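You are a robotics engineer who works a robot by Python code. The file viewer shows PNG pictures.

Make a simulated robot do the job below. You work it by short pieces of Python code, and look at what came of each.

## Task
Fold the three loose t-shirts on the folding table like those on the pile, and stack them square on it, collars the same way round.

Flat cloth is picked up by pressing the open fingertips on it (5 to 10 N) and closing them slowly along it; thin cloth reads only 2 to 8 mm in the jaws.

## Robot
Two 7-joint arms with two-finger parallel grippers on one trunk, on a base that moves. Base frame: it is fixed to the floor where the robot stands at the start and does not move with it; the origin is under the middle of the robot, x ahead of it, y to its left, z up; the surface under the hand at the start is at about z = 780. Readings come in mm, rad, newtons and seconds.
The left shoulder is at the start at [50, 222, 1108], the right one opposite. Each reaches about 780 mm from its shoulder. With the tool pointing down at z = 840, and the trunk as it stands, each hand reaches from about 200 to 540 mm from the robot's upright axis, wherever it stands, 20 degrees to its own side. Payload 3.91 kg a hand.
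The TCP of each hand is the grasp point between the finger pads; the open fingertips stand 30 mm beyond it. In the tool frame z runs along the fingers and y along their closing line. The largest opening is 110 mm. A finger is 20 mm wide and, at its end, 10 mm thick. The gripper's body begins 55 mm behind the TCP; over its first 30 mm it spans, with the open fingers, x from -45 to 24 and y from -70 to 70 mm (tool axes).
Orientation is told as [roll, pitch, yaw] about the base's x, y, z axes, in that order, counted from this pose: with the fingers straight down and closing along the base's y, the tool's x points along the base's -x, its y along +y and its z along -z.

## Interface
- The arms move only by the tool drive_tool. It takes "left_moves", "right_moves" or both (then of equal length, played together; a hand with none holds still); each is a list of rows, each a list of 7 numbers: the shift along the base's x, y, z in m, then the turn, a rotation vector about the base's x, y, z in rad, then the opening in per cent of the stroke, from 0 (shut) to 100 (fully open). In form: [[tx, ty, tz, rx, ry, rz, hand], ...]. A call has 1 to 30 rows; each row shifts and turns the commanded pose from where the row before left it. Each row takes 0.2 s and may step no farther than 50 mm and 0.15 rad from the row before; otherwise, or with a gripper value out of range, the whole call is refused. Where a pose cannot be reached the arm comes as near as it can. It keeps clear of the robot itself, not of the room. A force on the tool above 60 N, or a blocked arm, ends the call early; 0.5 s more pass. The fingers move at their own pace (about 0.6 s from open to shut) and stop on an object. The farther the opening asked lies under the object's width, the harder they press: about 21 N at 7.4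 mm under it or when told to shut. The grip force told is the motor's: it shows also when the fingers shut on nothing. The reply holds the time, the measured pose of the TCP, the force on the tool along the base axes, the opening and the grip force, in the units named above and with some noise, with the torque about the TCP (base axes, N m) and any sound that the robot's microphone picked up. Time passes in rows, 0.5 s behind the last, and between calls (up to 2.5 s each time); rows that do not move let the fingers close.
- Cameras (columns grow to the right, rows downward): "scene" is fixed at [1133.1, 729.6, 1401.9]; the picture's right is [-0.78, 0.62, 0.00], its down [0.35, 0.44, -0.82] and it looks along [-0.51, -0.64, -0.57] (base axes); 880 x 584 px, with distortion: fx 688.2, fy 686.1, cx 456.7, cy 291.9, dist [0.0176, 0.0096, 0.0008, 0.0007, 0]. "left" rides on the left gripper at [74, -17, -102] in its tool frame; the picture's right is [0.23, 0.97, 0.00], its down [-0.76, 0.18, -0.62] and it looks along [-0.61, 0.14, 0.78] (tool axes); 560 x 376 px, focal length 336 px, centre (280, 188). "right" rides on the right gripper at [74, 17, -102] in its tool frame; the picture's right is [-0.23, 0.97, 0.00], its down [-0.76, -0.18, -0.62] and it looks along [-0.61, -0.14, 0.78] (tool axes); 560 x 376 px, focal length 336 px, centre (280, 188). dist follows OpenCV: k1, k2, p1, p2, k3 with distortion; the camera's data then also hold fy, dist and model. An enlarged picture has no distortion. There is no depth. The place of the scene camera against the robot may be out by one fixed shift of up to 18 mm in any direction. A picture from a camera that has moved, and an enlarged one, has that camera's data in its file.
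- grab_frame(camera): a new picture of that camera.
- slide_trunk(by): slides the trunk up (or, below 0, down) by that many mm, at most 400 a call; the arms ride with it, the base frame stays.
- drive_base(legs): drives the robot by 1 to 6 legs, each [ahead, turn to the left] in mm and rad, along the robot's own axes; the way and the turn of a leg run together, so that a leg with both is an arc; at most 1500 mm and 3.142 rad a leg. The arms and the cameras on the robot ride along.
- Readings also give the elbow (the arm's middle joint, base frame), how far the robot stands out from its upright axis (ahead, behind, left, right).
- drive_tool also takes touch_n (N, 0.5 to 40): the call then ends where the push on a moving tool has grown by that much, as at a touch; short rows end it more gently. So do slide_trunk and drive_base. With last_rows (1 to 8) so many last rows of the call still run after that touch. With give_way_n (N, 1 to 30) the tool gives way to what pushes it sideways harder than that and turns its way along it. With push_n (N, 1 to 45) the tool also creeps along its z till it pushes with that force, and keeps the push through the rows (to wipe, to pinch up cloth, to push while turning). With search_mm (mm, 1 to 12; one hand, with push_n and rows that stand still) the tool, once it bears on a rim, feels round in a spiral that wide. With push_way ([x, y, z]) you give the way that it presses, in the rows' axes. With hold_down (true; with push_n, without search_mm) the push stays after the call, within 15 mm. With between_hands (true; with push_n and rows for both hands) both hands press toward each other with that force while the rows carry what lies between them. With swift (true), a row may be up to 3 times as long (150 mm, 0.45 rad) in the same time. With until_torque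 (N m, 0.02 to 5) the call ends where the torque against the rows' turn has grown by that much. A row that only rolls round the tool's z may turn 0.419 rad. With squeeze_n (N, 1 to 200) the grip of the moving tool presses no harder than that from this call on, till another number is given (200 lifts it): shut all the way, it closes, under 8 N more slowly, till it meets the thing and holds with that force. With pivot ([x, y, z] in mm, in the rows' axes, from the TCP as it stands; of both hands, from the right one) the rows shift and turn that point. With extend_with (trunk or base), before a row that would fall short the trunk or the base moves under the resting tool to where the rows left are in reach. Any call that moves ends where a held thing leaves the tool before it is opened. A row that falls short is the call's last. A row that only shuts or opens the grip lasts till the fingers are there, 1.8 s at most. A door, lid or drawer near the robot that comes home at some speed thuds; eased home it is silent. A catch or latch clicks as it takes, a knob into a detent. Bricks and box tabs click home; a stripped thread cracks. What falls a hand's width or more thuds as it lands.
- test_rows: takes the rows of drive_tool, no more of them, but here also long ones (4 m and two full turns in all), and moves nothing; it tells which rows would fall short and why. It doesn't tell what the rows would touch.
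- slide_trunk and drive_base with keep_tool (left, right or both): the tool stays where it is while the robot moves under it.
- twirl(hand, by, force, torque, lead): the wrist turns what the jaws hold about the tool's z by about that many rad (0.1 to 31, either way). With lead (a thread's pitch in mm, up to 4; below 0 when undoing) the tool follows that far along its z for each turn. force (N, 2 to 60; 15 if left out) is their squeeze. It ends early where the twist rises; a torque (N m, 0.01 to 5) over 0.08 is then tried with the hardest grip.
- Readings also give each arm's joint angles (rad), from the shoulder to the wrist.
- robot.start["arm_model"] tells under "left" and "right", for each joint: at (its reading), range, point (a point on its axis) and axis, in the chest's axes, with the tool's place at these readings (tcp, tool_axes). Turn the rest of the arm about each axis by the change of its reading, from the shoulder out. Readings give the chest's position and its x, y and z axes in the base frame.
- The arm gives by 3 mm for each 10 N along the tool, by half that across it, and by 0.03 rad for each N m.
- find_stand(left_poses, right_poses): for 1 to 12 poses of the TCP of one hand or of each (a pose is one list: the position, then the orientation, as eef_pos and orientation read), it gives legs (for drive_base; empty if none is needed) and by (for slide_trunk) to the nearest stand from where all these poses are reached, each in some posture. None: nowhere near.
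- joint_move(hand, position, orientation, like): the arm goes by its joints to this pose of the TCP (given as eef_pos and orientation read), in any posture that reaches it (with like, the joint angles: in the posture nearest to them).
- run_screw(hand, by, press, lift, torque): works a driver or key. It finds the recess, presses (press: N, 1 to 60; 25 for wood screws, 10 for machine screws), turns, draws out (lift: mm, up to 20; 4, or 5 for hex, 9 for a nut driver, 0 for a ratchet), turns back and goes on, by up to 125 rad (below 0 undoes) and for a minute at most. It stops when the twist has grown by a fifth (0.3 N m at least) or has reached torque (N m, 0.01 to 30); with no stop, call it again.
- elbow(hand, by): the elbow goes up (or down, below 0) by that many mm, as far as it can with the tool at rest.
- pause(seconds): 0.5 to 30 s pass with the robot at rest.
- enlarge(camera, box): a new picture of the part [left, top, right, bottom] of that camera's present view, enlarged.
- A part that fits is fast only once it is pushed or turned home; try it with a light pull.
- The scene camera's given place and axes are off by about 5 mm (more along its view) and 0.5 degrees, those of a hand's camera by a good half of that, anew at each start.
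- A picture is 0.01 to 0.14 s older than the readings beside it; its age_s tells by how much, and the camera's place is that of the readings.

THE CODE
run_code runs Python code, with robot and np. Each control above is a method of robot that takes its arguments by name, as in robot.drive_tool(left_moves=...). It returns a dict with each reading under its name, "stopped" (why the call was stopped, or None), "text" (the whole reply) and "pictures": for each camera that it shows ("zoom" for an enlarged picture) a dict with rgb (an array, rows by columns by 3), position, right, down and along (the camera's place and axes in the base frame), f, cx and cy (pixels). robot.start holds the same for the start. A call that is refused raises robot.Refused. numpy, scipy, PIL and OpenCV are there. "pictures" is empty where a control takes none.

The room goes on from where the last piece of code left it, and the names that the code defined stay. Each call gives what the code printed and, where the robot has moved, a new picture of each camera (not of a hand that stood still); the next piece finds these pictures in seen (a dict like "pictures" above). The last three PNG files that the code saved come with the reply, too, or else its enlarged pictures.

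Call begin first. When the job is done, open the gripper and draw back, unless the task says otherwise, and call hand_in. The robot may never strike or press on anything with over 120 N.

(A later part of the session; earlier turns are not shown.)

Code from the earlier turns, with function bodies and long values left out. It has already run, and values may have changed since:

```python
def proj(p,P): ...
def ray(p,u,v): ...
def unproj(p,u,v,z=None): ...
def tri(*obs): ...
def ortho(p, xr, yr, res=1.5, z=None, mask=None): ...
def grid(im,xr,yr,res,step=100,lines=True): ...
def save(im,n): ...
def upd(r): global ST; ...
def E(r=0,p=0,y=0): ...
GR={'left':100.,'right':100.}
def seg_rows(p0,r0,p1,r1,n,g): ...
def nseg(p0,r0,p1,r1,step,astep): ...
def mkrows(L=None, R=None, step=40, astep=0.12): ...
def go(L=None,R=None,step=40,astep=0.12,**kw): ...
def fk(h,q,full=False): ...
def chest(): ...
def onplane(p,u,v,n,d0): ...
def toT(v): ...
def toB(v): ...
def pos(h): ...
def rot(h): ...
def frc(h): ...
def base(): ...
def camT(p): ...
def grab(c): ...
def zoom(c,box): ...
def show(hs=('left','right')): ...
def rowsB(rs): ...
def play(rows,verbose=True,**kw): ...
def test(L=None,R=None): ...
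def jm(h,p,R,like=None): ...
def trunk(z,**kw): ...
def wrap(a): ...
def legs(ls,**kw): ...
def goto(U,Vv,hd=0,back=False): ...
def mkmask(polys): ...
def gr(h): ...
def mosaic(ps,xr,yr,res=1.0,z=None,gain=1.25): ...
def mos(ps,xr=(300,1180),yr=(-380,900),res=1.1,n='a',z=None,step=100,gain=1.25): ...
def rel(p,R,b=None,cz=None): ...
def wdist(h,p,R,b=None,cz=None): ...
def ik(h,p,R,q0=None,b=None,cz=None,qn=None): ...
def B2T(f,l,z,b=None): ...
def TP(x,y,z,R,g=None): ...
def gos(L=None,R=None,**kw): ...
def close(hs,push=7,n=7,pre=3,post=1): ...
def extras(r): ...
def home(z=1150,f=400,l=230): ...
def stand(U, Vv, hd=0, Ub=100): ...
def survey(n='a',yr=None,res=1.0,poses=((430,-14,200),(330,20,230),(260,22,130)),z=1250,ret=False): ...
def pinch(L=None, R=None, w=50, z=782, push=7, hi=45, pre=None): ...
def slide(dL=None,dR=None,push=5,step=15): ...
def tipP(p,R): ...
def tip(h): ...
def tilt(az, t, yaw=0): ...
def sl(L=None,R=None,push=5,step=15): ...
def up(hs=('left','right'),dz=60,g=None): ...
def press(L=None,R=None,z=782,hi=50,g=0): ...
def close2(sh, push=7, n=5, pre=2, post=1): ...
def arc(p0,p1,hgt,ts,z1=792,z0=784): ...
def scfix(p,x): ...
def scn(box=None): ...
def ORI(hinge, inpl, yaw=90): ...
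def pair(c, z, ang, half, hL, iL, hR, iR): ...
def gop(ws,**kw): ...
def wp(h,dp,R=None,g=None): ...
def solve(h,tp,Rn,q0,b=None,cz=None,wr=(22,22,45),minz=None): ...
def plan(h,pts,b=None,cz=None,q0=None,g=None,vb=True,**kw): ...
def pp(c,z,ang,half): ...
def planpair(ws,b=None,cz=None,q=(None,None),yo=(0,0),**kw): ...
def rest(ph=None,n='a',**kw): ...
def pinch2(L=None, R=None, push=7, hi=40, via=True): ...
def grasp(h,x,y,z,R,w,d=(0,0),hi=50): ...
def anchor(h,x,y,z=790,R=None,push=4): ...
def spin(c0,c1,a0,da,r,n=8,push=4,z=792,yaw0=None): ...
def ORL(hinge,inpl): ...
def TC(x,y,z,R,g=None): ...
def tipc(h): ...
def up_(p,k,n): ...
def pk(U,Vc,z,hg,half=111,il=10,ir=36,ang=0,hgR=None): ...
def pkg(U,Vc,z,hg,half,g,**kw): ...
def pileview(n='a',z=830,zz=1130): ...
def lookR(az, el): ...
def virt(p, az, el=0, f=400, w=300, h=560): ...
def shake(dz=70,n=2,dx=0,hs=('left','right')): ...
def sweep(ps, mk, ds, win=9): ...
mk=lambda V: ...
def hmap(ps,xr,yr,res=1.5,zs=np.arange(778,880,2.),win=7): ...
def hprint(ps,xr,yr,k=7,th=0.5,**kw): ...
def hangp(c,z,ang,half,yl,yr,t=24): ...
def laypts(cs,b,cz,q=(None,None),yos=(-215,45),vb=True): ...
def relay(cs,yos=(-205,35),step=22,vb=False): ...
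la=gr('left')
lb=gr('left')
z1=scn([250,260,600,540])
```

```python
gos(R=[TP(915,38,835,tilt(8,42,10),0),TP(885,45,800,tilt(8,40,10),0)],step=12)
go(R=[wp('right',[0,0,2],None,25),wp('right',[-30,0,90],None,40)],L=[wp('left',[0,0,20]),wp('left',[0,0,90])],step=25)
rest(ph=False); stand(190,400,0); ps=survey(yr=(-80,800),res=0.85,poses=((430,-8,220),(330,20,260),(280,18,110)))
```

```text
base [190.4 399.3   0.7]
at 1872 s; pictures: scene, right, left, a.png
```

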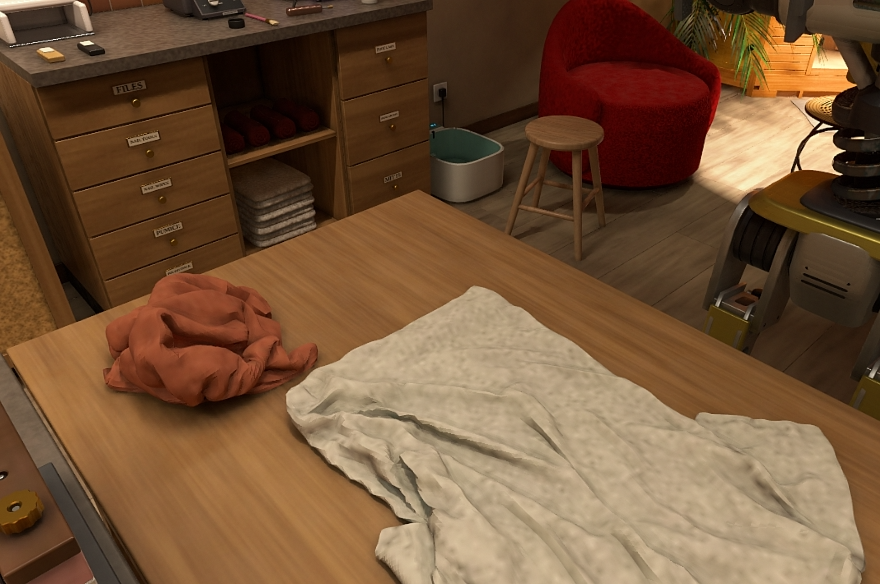

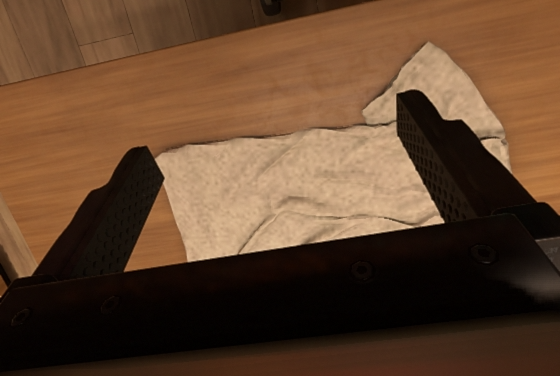

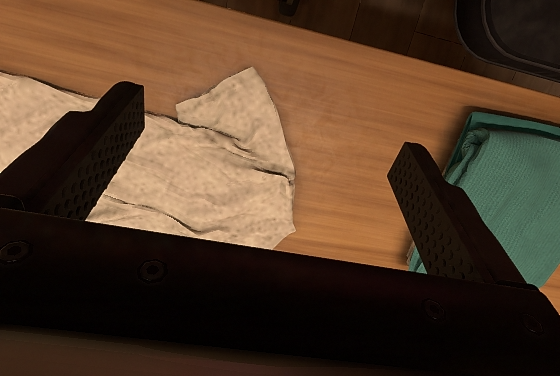

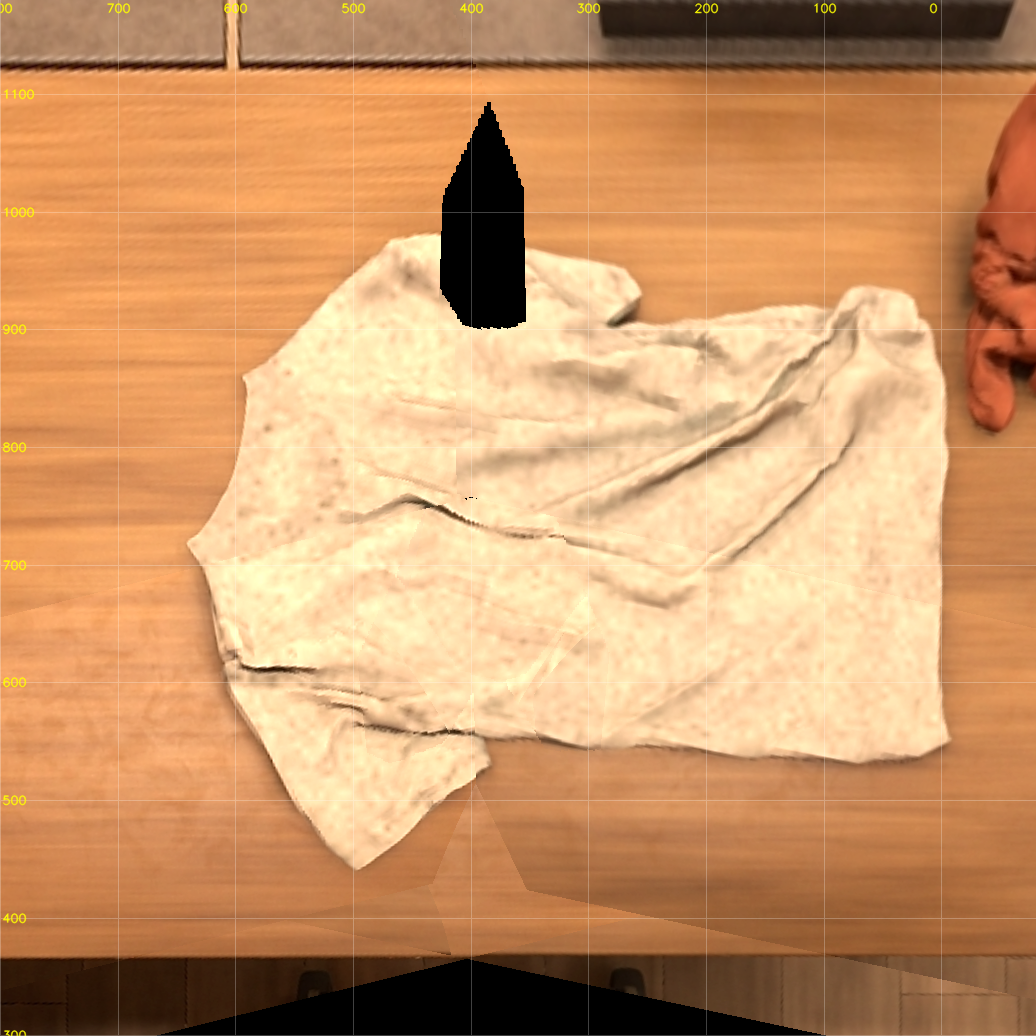

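```python
trunk(1050)
def still(hs=('left','right'),n=4,push=4): play({h:[[0,0,0,0,0,0,GR[h]]]*n for h in hs},push_n=push,push_way=[0,0,-1])
press(L=(925,480,tilt(-8,42,-8),786),R=(850,70,tilt(-8,26,-8),786)); still()
sl(L=[(935,530),(930,590)],R=[(855,70),(860,70)],push=4)
up(dz=90); ps=rest(ph=((430,-8,220),(330,20,200)),yr=(-80,800),res=0.85)
```

```text
left tip [930.9 586.9 781.4] F [-0.6 -3.4  4. ]
  right tip [859.6  70.1 788.6] F [-1.3  1.1  4.7]
at 1891 s; pictures: scene, right, left, a.png
```

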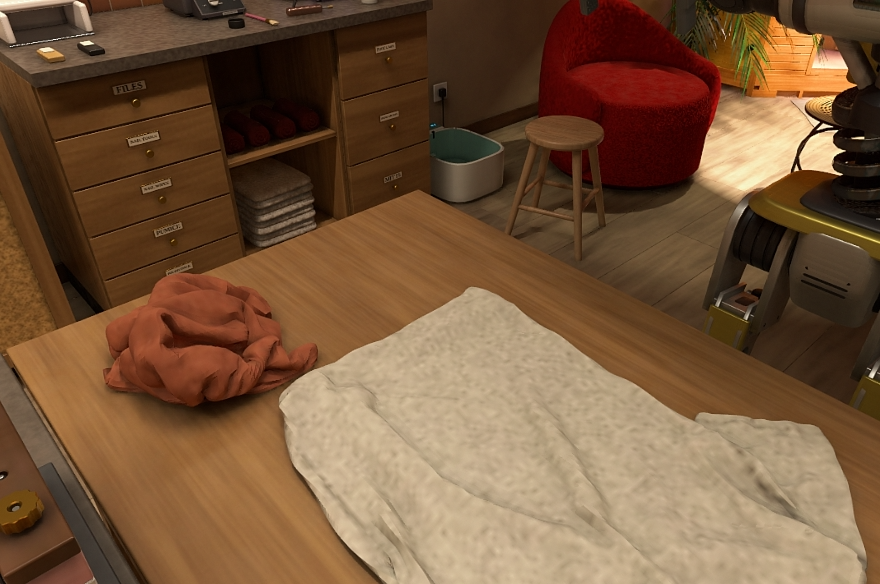

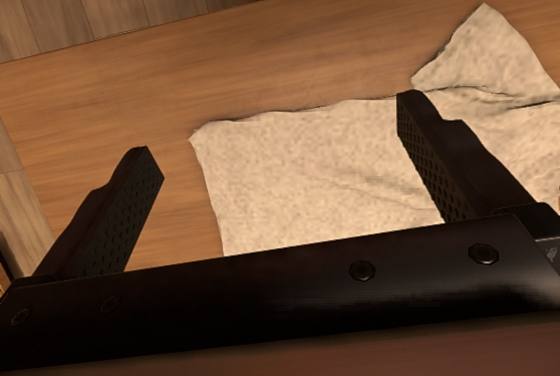

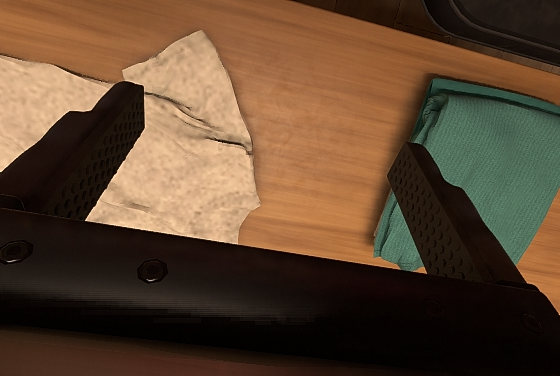

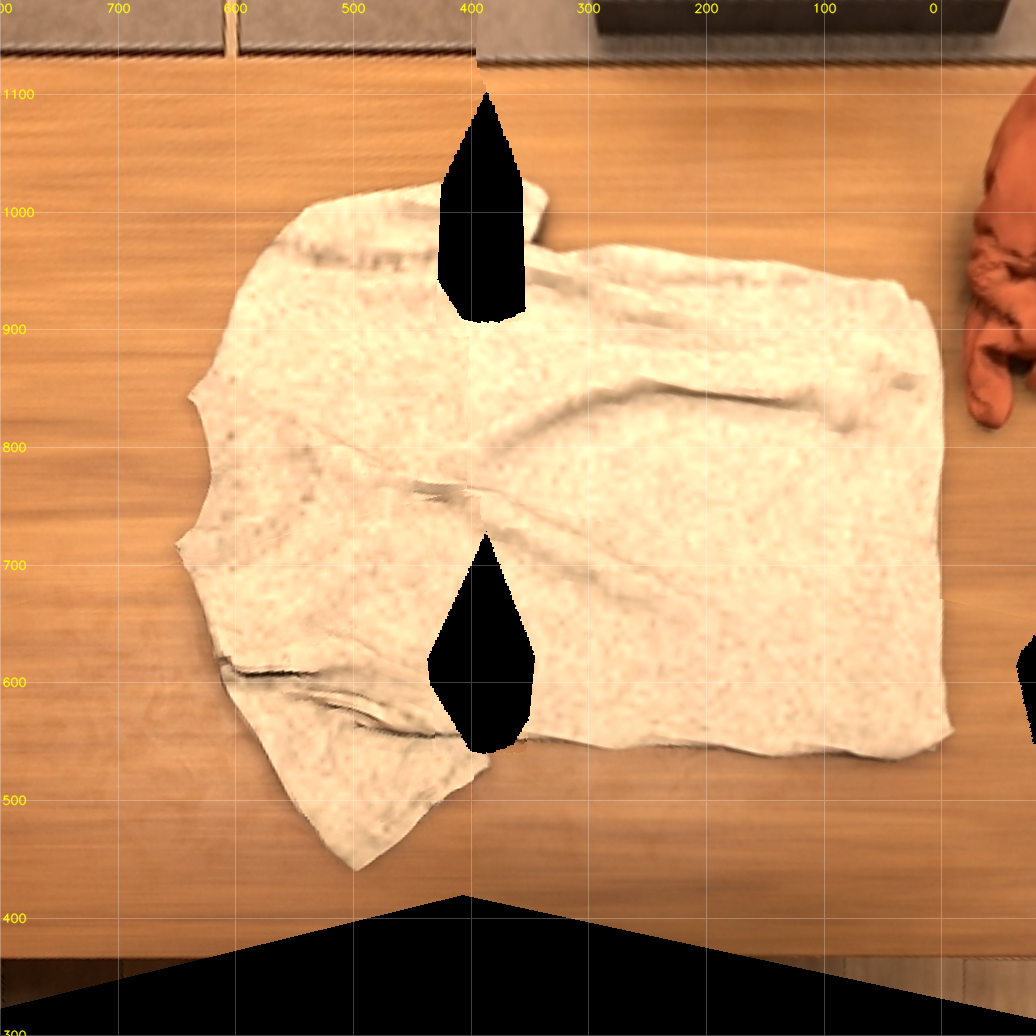

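```python
z1=scn([260,340,440,500]); save(z1['rgb'],'a')
trunk(1080)
gos(R=[(np.array([560,0,1050]),tilt(20,25,20),100),TC(640,-70,870,tilt(50,42,50),100)],step=50,astep=0.15)
z2=zoom('right',[130,0,430,200]); save(up_(z2,2,0),'b')
gos(R=[TC(740,-60,930,tilt(35,35,35),100)],step=50,astep=0.15)
z2=zoom('right',[130,0,430,200]); save(up_(z2,2,0),'c')
```

```text
at 1897 s; pictures: scene, right, left, a.png, b.png, c.png
```

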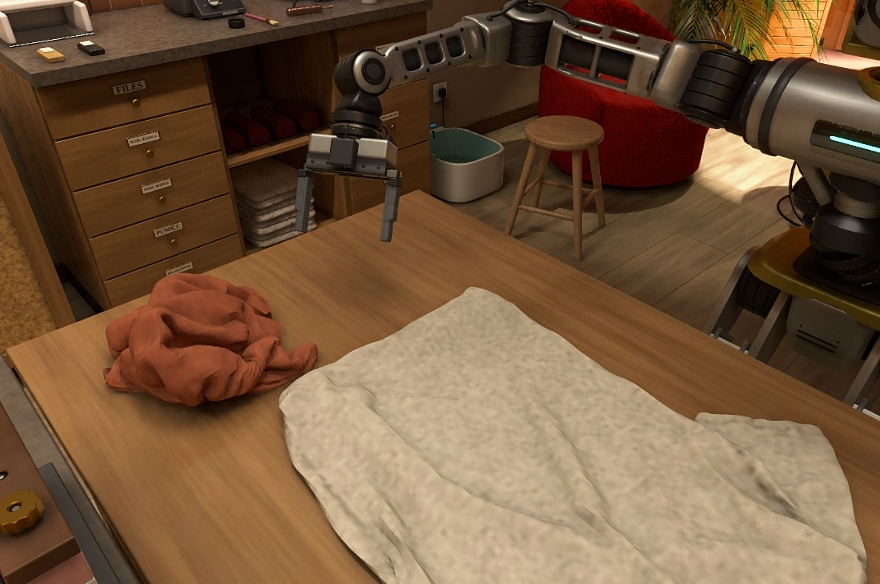

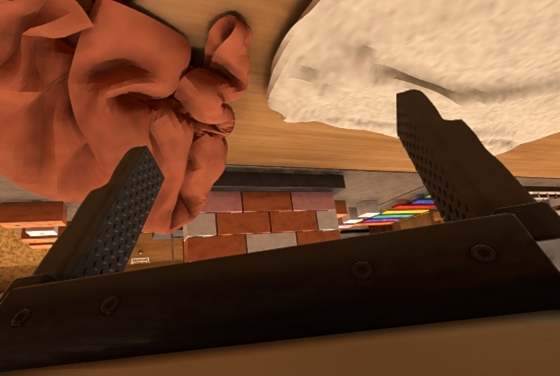

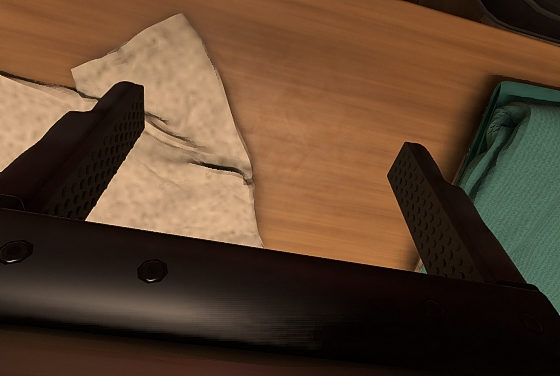

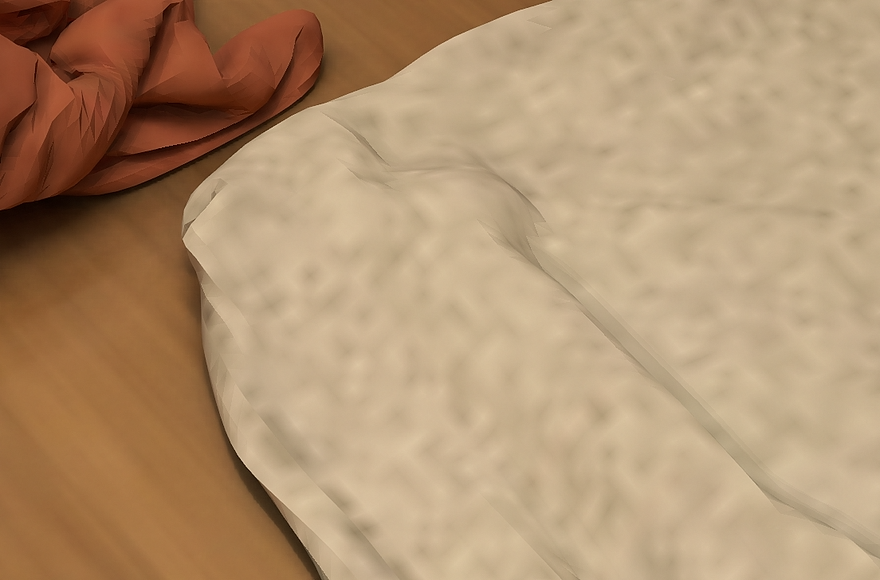

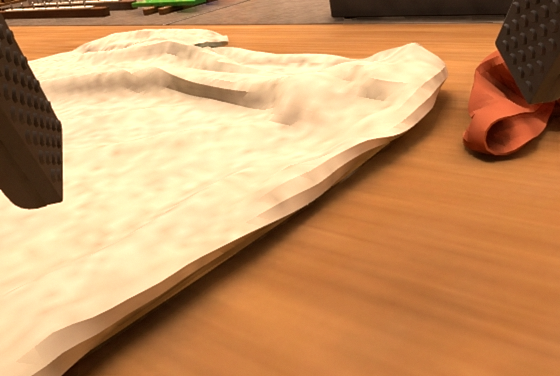

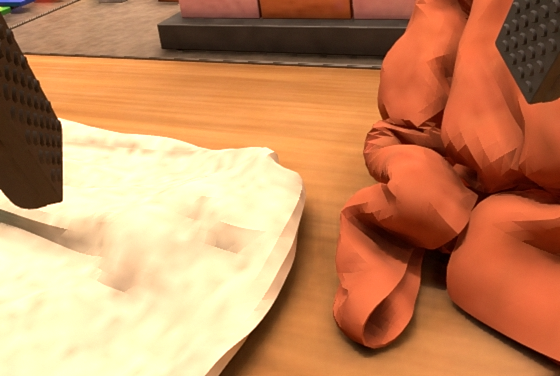

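```python
S=scn()
for uv in ((318,356),(412,350)):
    for v0 in (60,100,140): print(uv,onplane(S,*uv,[0,1,0],v0))
gos(R=[(np.array([700,60,960]),tilt(0,5,0),100)],step=50); pa=gr('right')
gos(R=[(np.array([700,10,960]),tilt(0,5,0),100)],step=50); pb=gr('right')
hprint([pa,pb],(680,930),(-20,130),zs=np.arange(775,850,1.5),k=8)
gos(R=[(np.array([540,60,960]),tilt(0,0,0),100)],step=50); pc=gr('right')
gos(R=[(np.array([540,10,960]),tilt(0,0,0),100)],step=50); pd=gr('right')
hprint([pc,pd],(530,690),(-20,130),zs=np.arange(775,850,1.5),k=8)
mos([pb,pd],xr=(500,960),yr=(-60,160),res=0.5,z=790,step=50,gain=1.0,n='a')
```

```text
(318, 356) [867.  60. 872.]
(318, 356) [888. 100. 909.]
(318, 356) [910. 140. 946.]
(412, 350) [724.  60. 802.]
(412, 350) [756. 100. 844.]
(412, 350) [787. 140. 885.]
930  810  806  805  804  823  823  824  824  823  823  823  823  823
918  814  829  829  829  829  829  829  829  829  829  829  829  794
906  838  838  838  838  838  838  838  838  838  838  838  838  804
894  847  847  847  847  847  847  847  847  847  847  847  848  816
882    .    .  811  812  840  820  841  836  830  820  811    .  806
870    .    .    .  817  848  814  829  830  775  824  816    .  835
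858    .    .    .  817  824  824  820  817  781  824  817    .  844
846    .    .    .  822  814  835  824  826  796  812  818  808  818
834    .    .  806    .  826  812  828  811  810  824  814  808  804
822    .    .  808    .  835  822  817  823  822  810  812  805  796
810    .    .    .  786  792  814  799  810  806  808  814  804  805
798    .    .    .  832  805  793  812  816  816  811  808  805  812
786    .    .    .  841    .  800  804  802  800    .  812  808    .
774    .    .    .    .    .  805  796  808  806    .  812  811    .
762  787  826    .    .  800  800  805  805  806  804  812    .    .
750  805  811  793  794  798  800  794  810  805  812  812    .  796
738  802  799  805  802  790  806  804  800  810  810  808    .  816
726  810  802  808  799  802  802  810  806  802  812  808    .  834
714    .    .    .  810  804  804  805  810  808  810  808    .  848
702    .    .    .    .    .    .    .  816  812  808  806    .  796
690    .    .    .    .  834    .    .    .  824  822  808  805  810
     130  118  106   94   82   70   58   46   34   22   10   -2  -14
690    .  787    .    .  775  775  781  788  778  784  784  778  847
678    .    .    .    .  775  775  787  778  782  775  781  781    .
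666    .    .    .    .  775  775  778  782  782    .  786  780  787
654    .    .    .    .    .  780  786  792  790    .  786  781  804
642    .    .    .    .    .  775  776  778  780  778  786  782  820
630    .    .    .    .    .  778  782  786  787  786  787  781  838
618  775    .    .    .  775  775  786  786  784    .  788  778  848
606  782    .    .    .  775  775  781  784  788    .  790  781  826
594    .    .    .    .  775  780  790  792  784  787  792  782  848
582  778  775  775  775  776  782  786  790  792  788  786  784  848
570  788    .  781    .    .  786  792  790  788    .    .  786    .
558  776  780  775  775    .    .  793  799    .  788  788  787  848
546  840  846  782  780  775  775  775  775  784  788  806    .    .
534  822  822  822  824  828  794  816  808  805  802    .  776  816
     130  118  106   94   82   70   58   46   34   22   10   -2  -14
at 1902 s; pictures: scene, right, a.png
```

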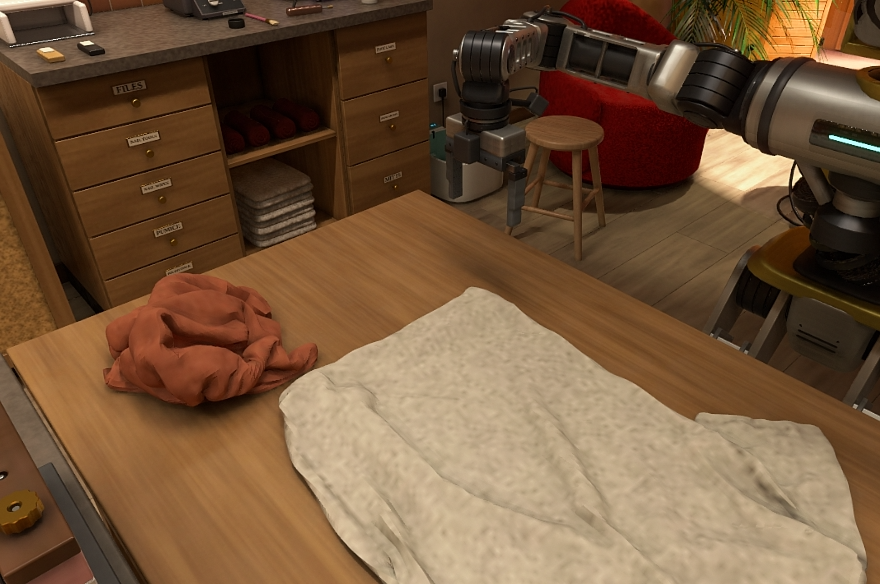

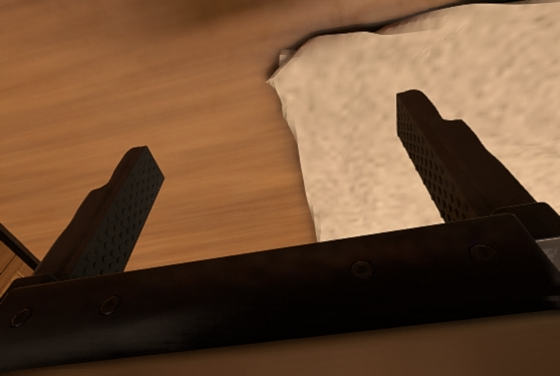

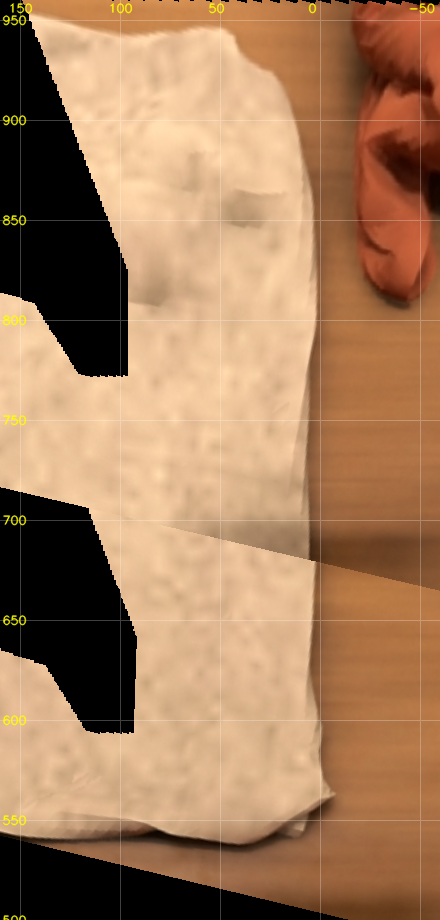

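```python
home(1000); trunk(1050)
press(L=(500,505,E(0,0,-20),784),R=(880,420,tilt(20,36,20),786)); still()
sl(L=[(480,510),(450,518)],R=[(880,420),(882,420)],push=4)
up(dz=70)
gos(L=[TP(600,560,900,E(0,0,-10),0)],R=[TP(640,230,900,tilt(10,10,10),0)])
press(L=(890,250,tilt(-28,44,-28),790),R=(575,170,E(0,0,10),784)); still()
sl(L=[(900,250),(905,250)],R=[(565,168),(552,165)],push=4)
up(dz=90); ps=rest(ph=((430,-8,220),(330,20,240),(280,18,110)),yr=(-80,800),res=0.85)
```

```text
left tip [451.6 516.4 781.4] F [ 1.6 -1.4  4.8]
  right tip [880.8 419.9 782.1] F [-1.1 -0.9  2.9]
NOT MOVED left hand would fall short: row 1 (row 1: joint 2 at its end (1 is at the shoulder); short by 15.0 mm and 0.035 rad; no clear posture reaches the last pose from here; it does with the base 100.0 mm ahead and 0.0 to the left; with extend_with the robot looks for a place from which the rows are in reach)
Traceback (most recent call last):
  File "code197", line 6, in <module>
    press(L=(890,250,tilt(-28,44,-28),790),R=(575,170,E(0,0,10),784)); still()
    ~~~~~^^^^^^^^^^^^^^^^^^^^^^^^^^^^^^^^^^^^^^^^^^^^^^^^^^^^^^^^^^^^
  File "code38", line 7, in press
    gos(**W); gos(**W2,step=20)
    ~~~^^^^^
  File "code26", line 8, in gos
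    print('NOT MOVED',r['text']); raise RuntimeError('reach')
                                  ^^^^^^^^^^^^^^^^^^^^^^^^^^^
RuntimeError: reach
at 1915 s; pictures: scene, right, left
```

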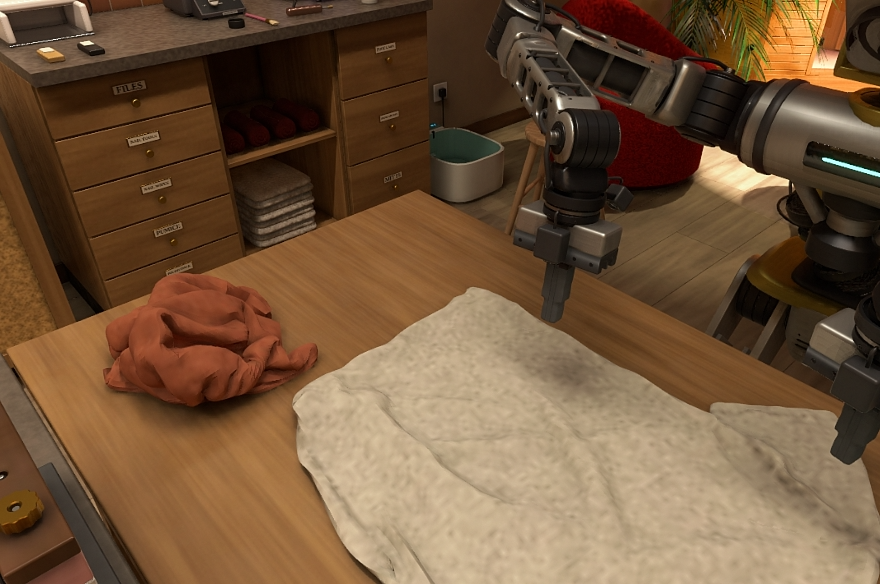

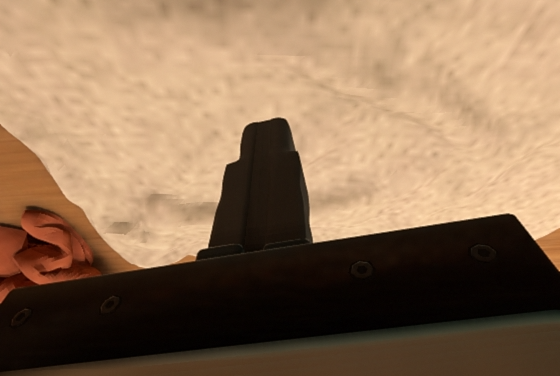

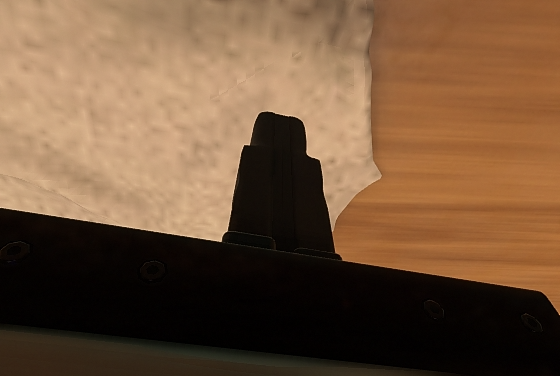

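```python
ps=rest(ph=((430,-8,220),(330,20,240),(300,12,110)),yr=(-80,800),res=0.85)
mos(ps,xr=(350,1100),yr=(-60,740),res=0.7,z=786,step=50,gain=1.0)
```

```text
at 1922 s; pictures: scene, right, left, a.png
```

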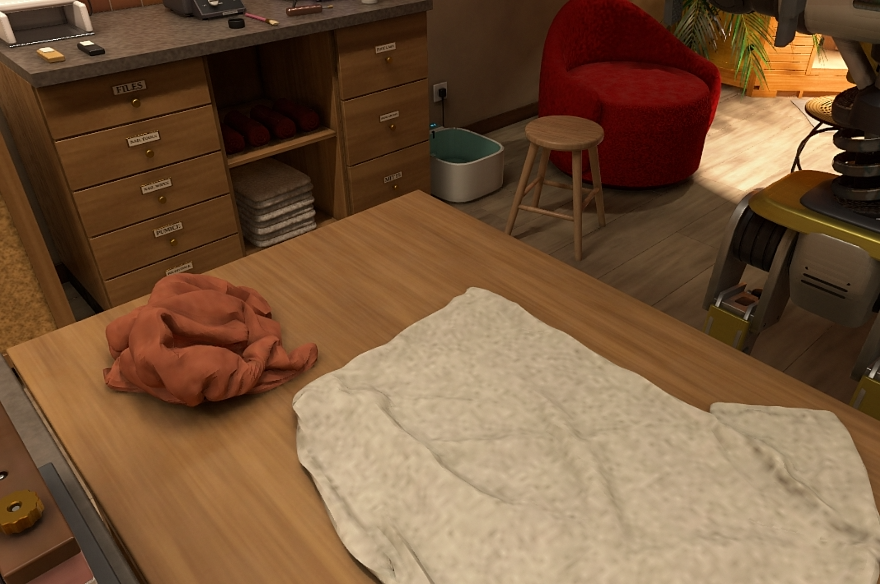

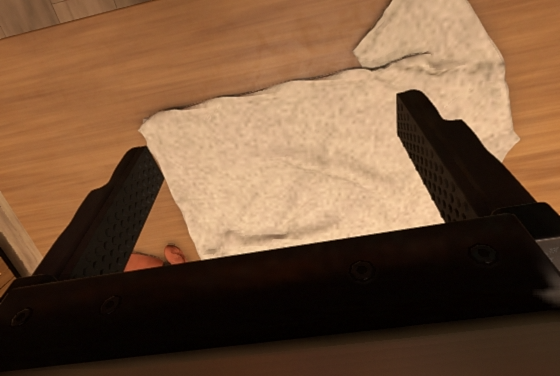

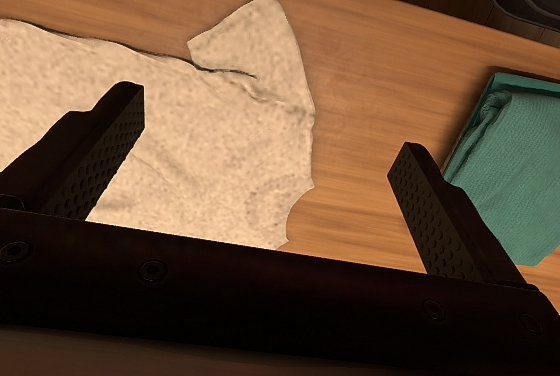

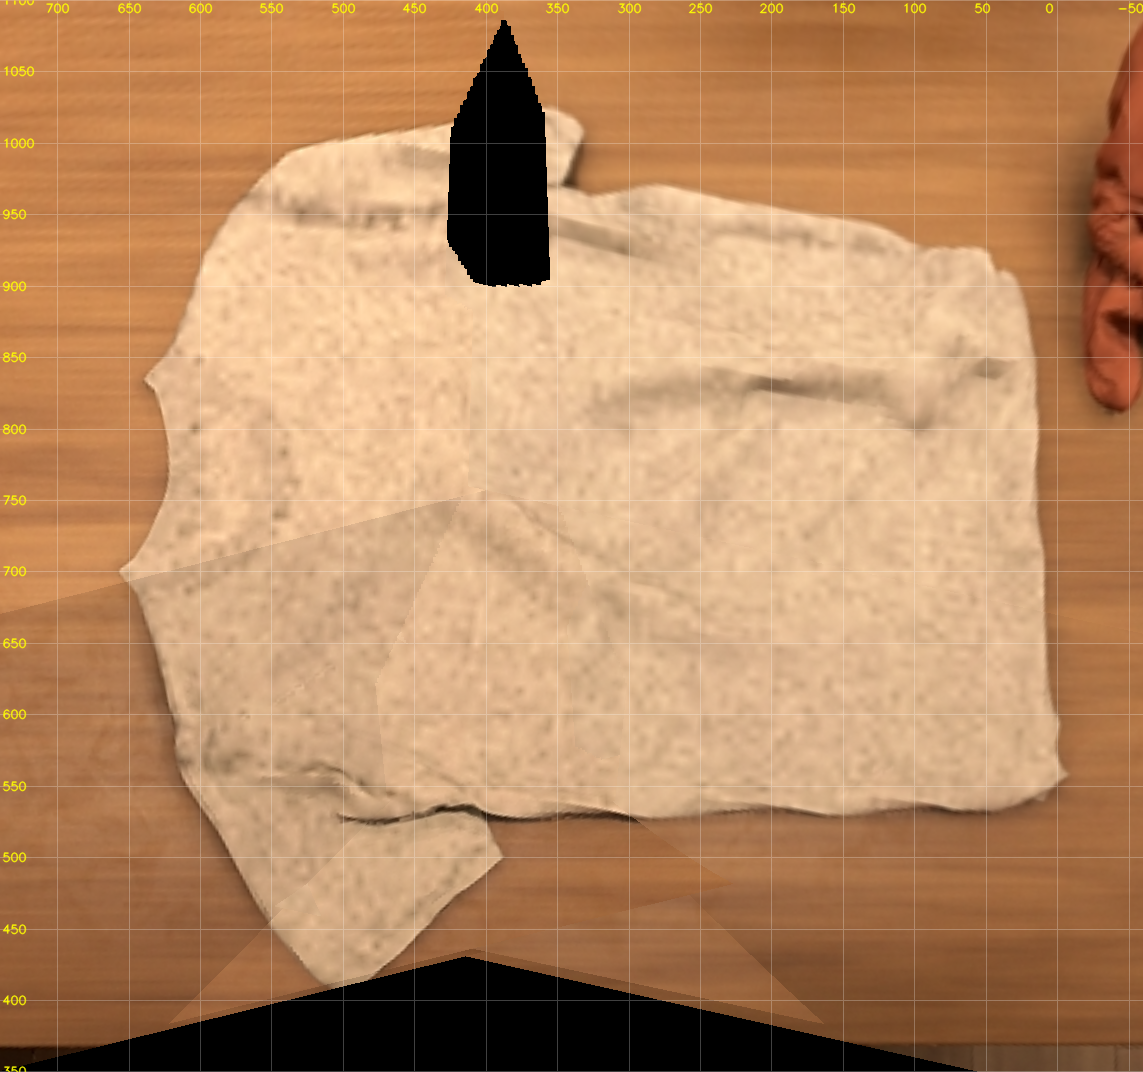

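```python
legs([[-70,0]]); home(1000); trunk(1090)
pinch2(L=(415,503,E(0,0,-90),47,(1,0),782),R=(546,24,E(0,0,90),47,(1,0),783),push=7); show()
```

```text
left tip [438.  502.8 781. ] w 4.0 gf 7.7 F [-1.7 -0.5  6.9]
  right tip [570.5  27.  782.1] w 4.1 gf 20.9 F [-2.1 -0.8  8.3]
left pos [438.  502.9 811. ] ori [ -0.1  -0.2 -90.1] F [-1.7 -0.5  6.9] w 4.0 gf 7.7 elb [ 431.  761. 1131.] q [ 1.76  0.54 -2.11  2.18  1.45 -1.12  0.04]
right pos [570.4  27.1 812.2] ori [-0.1  0.3 90.2] F [-2.1 -0.8  8.3] w 4.1 gf 20.9 elb [ 323.  -80. 1102.] q [ 1.74  1.11 -2.09  1.62  1.62 -1.2  -1.09]
t 1935.6 base [121.  400.9   0.5] chestz 1092.0 stopped None 05:49
at 1936 s; pictures: scene, right, left
```

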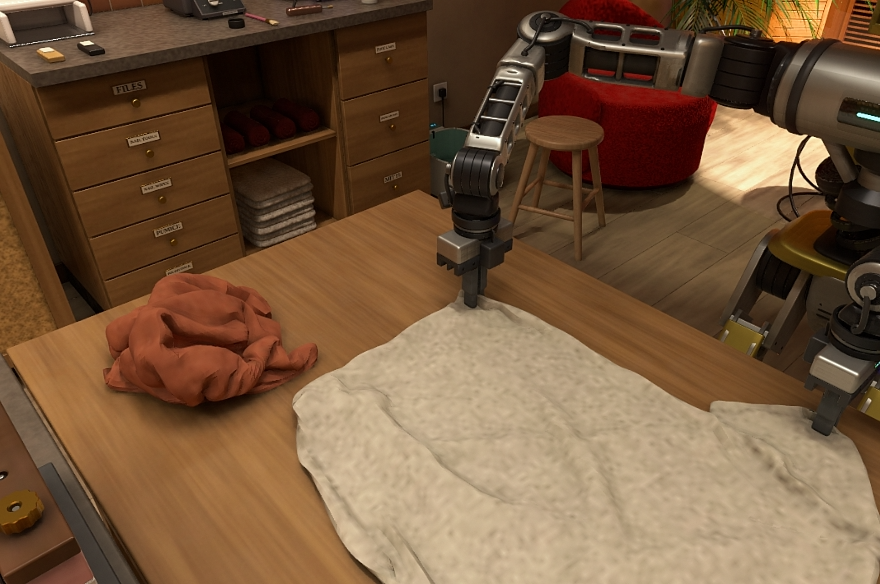

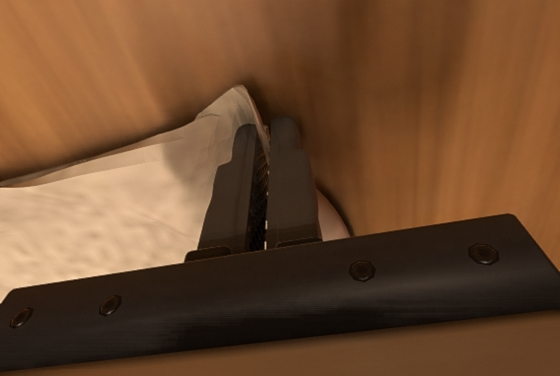

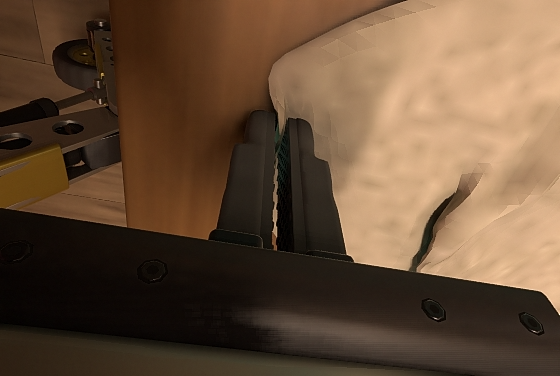

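```python
ts=np.linspace(0,1,9)[1:]
A=arc((438,503),(830,505),105,ts,z1=800); B=arc((570,27),(694,27),50,ts,z1=798)
gos(L=[TP(*p,tilt(0,32*t,-90),0) for p,t in zip(A,ts)],R=[TP(*p,tilt(0,20*t,90),0) for p,t in zip(B,ts)],step=22); show()
S=scn(); mos([S],xr=(450,1050),yr=(-60,640),res=0.7,z=790,step=50,gain=1.0)
```

```text
left pos [813.9 506.6 828.8] ori [ 31.6   0.1 -90. ] F [-0.6 -0.8  0. ] w 4.0 gf 7.2 elb [ 469.  632. 1067.] q [ 1.52  0.09 -1.97  0.68  1.48 -0.84 -0.83]
right pos [682.9  26.3 826.1] ori [-19.8   0.2  89.8] F [0.1 0.5 0.1] w 4.0 gf 21.3 elb [ 357.  -55. 1100.] q [ 1.68  0.97 -2.02  1.38  1.54 -0.91 -1.11]
t 1941.0 base [121.  400.9   0.5] chestz 1089.3 stopped None 05:50
at 1941 s; pictures: scene, right, left, a.png
```

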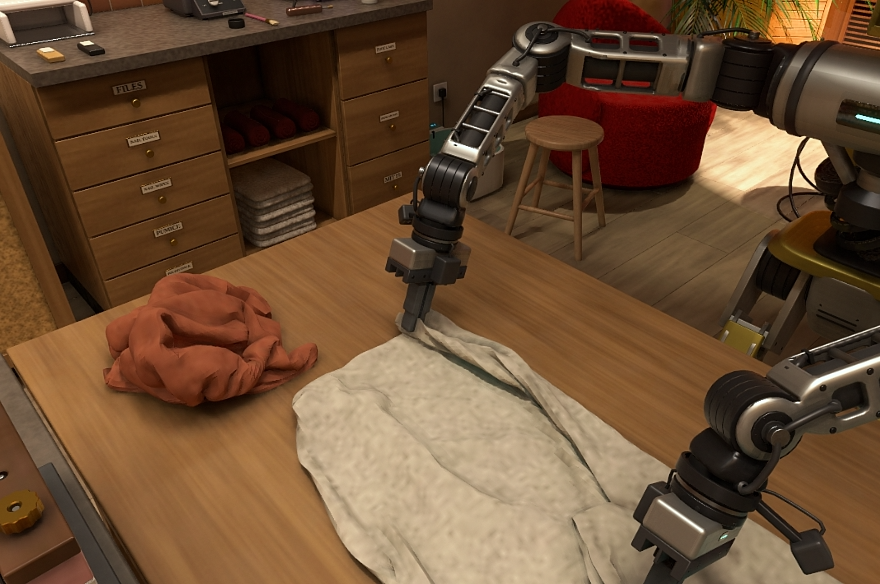

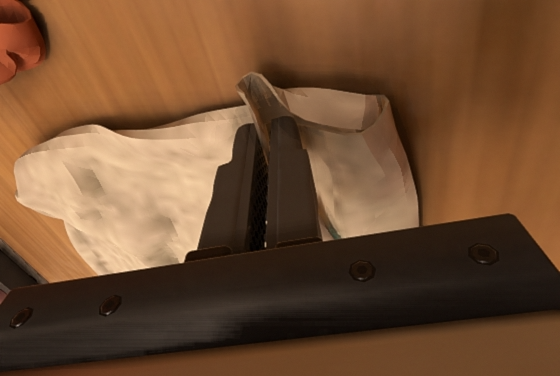

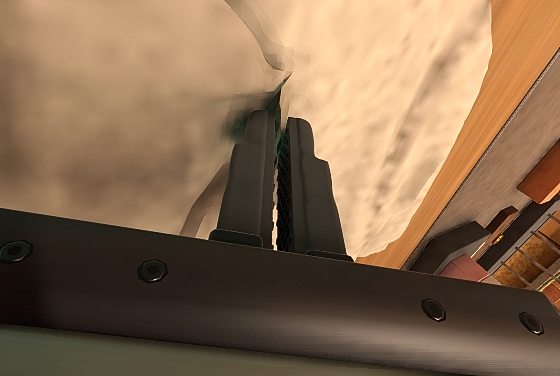

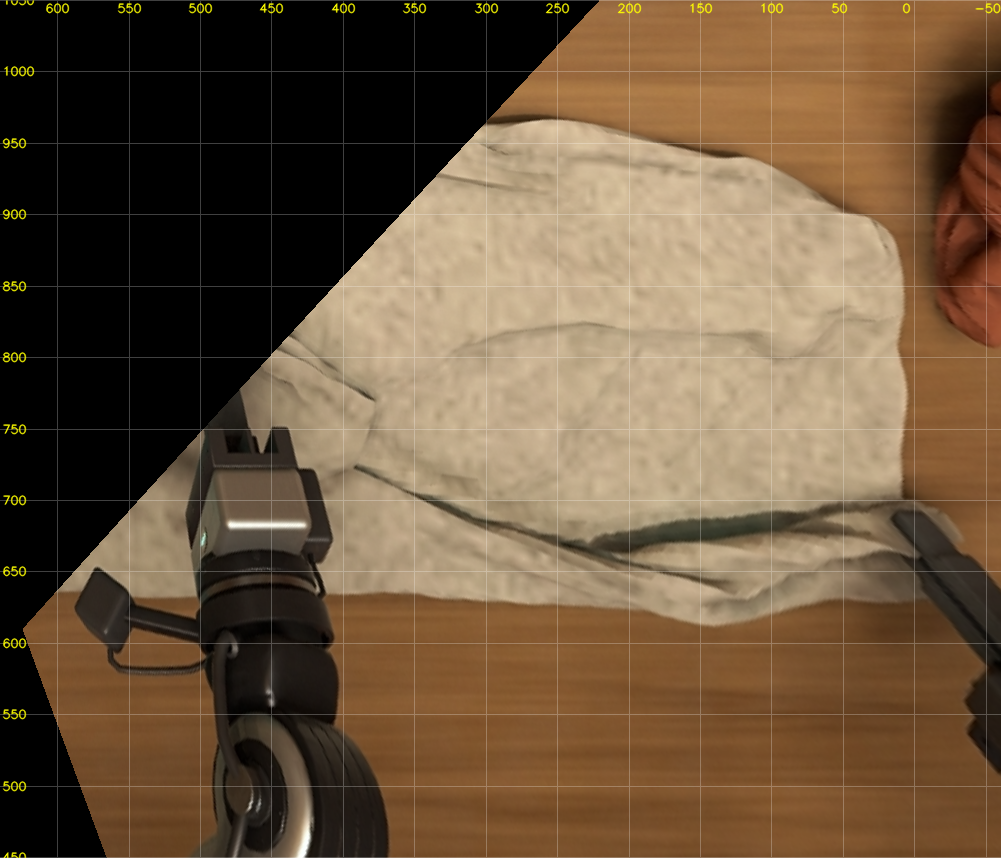

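```python
gos(R=[TP(690,22,850,tilt(0,25,90),0),TP(712,20,835,tilt(0,35,90),0),TP(698,24,798,tilt(0,30,90),0)],step=12)
def release2(dL,dR,g=22,sw=45):
    W={}
    for k,h,d in (('L','left',dL),('R','right',dR)):
        if d is None: continue
        d=np.array([d[0],d[1],0.]); W[k]=[wp(h,d*6+[0,0,1],None,g),wp(h,d*sw+[0,0,8],None,g+10),wp(h,d*sw+[0,0,70],None,g+10)]
    gos(**W,step=14)
release2((1,0),(1,0))
ps=rest(ph=((430,-8,220),(380,15,260),(340,10,110)),yr=(-80,800),res=0.85)
mos(ps,xr=(450,1100),yr=(-60,740),res=0.7,z=790,step=50,gain=1.0)
```

```text
NOT MOVED left hand would fall short: row 2, 3 (row 2: the arm is stretched; short by 24.0 mm and 0.0 rad; no clear posture reaches the last pose from here; it does with the base 100.0 mm ahead and 0.0 to the left; it does with the tool turned by [0.035, -0.524, 0.0] rad about the base axes; with extend_with the robot looks for a place from which the rows are in reach)
Traceback (most recent call last):
  File "code201", line 8, in <module>
    release2((1,0),(1,0))
    ~~~~~~~~^^^^^^^^^^^^^
  File "code201", line 7, in release2
    gos(**W,step=14)
    ~~~^^^^^^^^^^^^^
  File "code26", line 8, in gos
    print('NOT MOVED',r['text']); raise RuntimeError('reach')
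                                  ^^^^^^^^^^^^^^^^^^^^^^^^^^^
RuntimeError: reach
at 1944 s; pictures: scene, right
```

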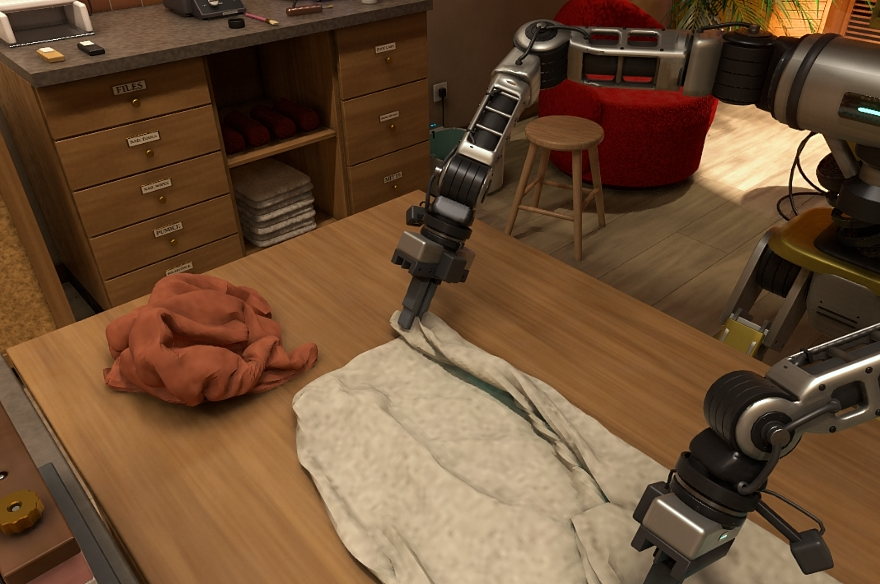

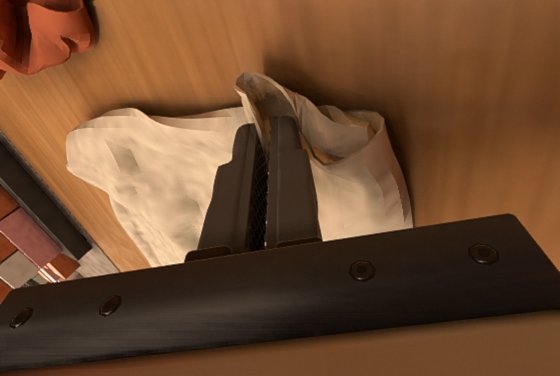

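```python
legs([[62,0]],keep_tool='both')
release2((1,0),(1,0))
ps=rest(ph=((430,-8,220),(330,15,260),(300,10,110)),yr=(-80,800),res=0.85)
mos(ps,xr=(450,1100),yr=(-60,740),res=0.7,z=790,step=50,gain=1.0)
```

```text
at 1958 s; pictures: scene, right, left, a.png
```

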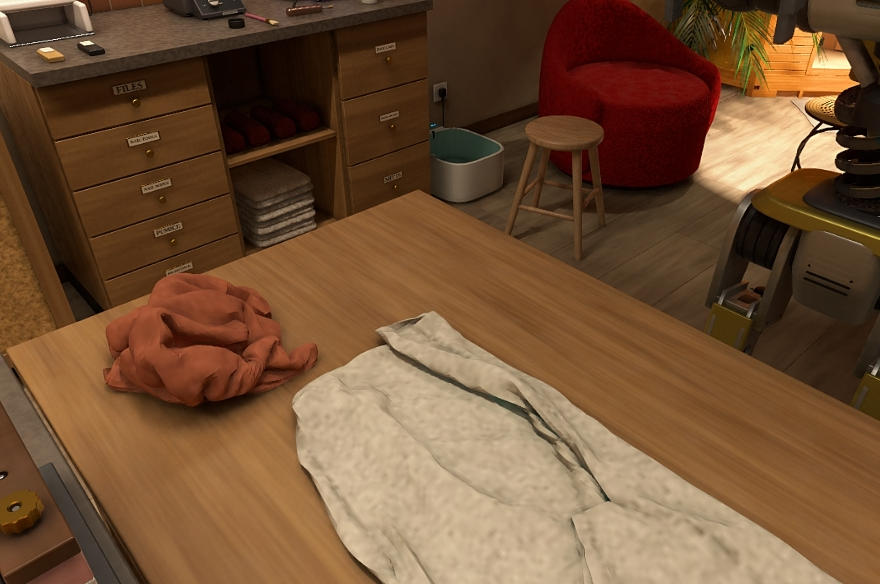

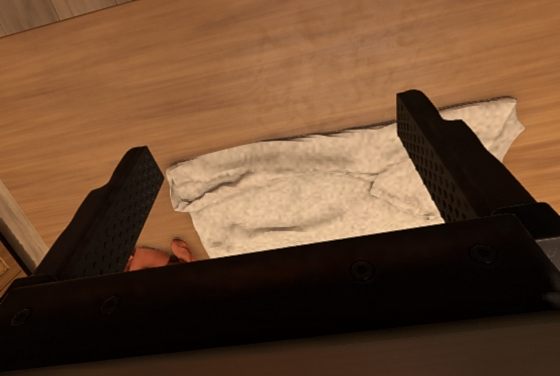

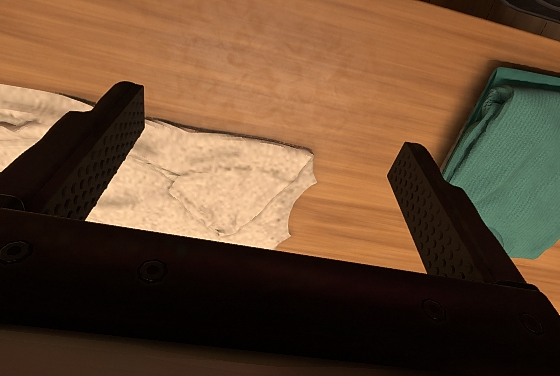

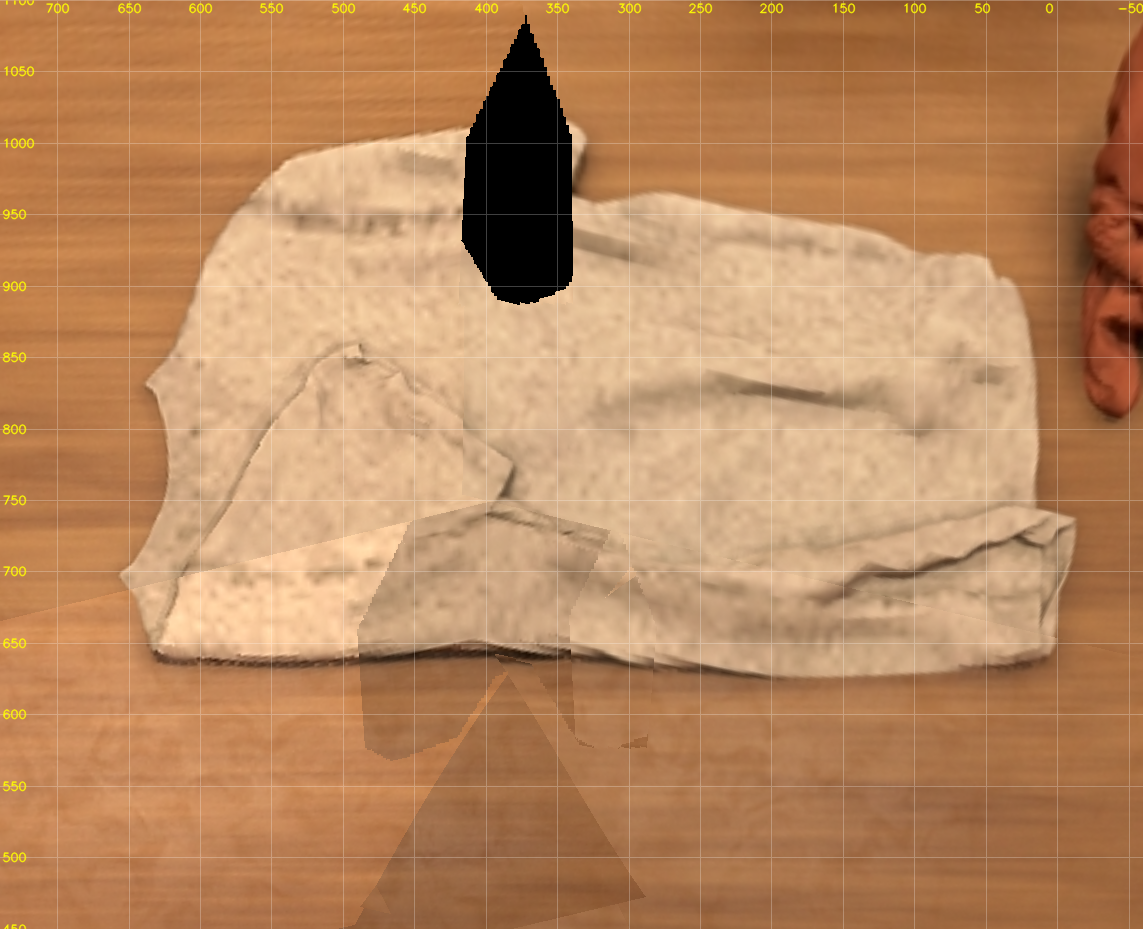

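```python
legs([[-70,0]]); home(1000); trunk(1080)
press(L=(675,560,tilt(0,10,0),790),R=(668,110,tilt(0,10,0),793)); still(n=5,push=5)
sl(L=[(550,580,tilt(0,3,0)),(425,600,E(0,0,0))],R=[(548,130,tilt(0,3,0)),(426,148,E(0,0,0))],push=5,step=18)
up(dz=80); legs([[70,0]])
ps=rest(ph=((400,0,220),(300,15,260),(300,15,110)),yr=(-80,800),res=0.85)
mos(ps,xr=(350,900),yr=(-20,780),res=0.65,z=790,step=50,gain=1.0)
```

```text
left tip [425.9 599.8 784.2] F [ 2.6 -0.5  4.4]
  right tip [428.  148.4 784.5] F [ 1.7 -0.3  7.5]
at 1983 s; pictures: scene, right, left, a.png
```

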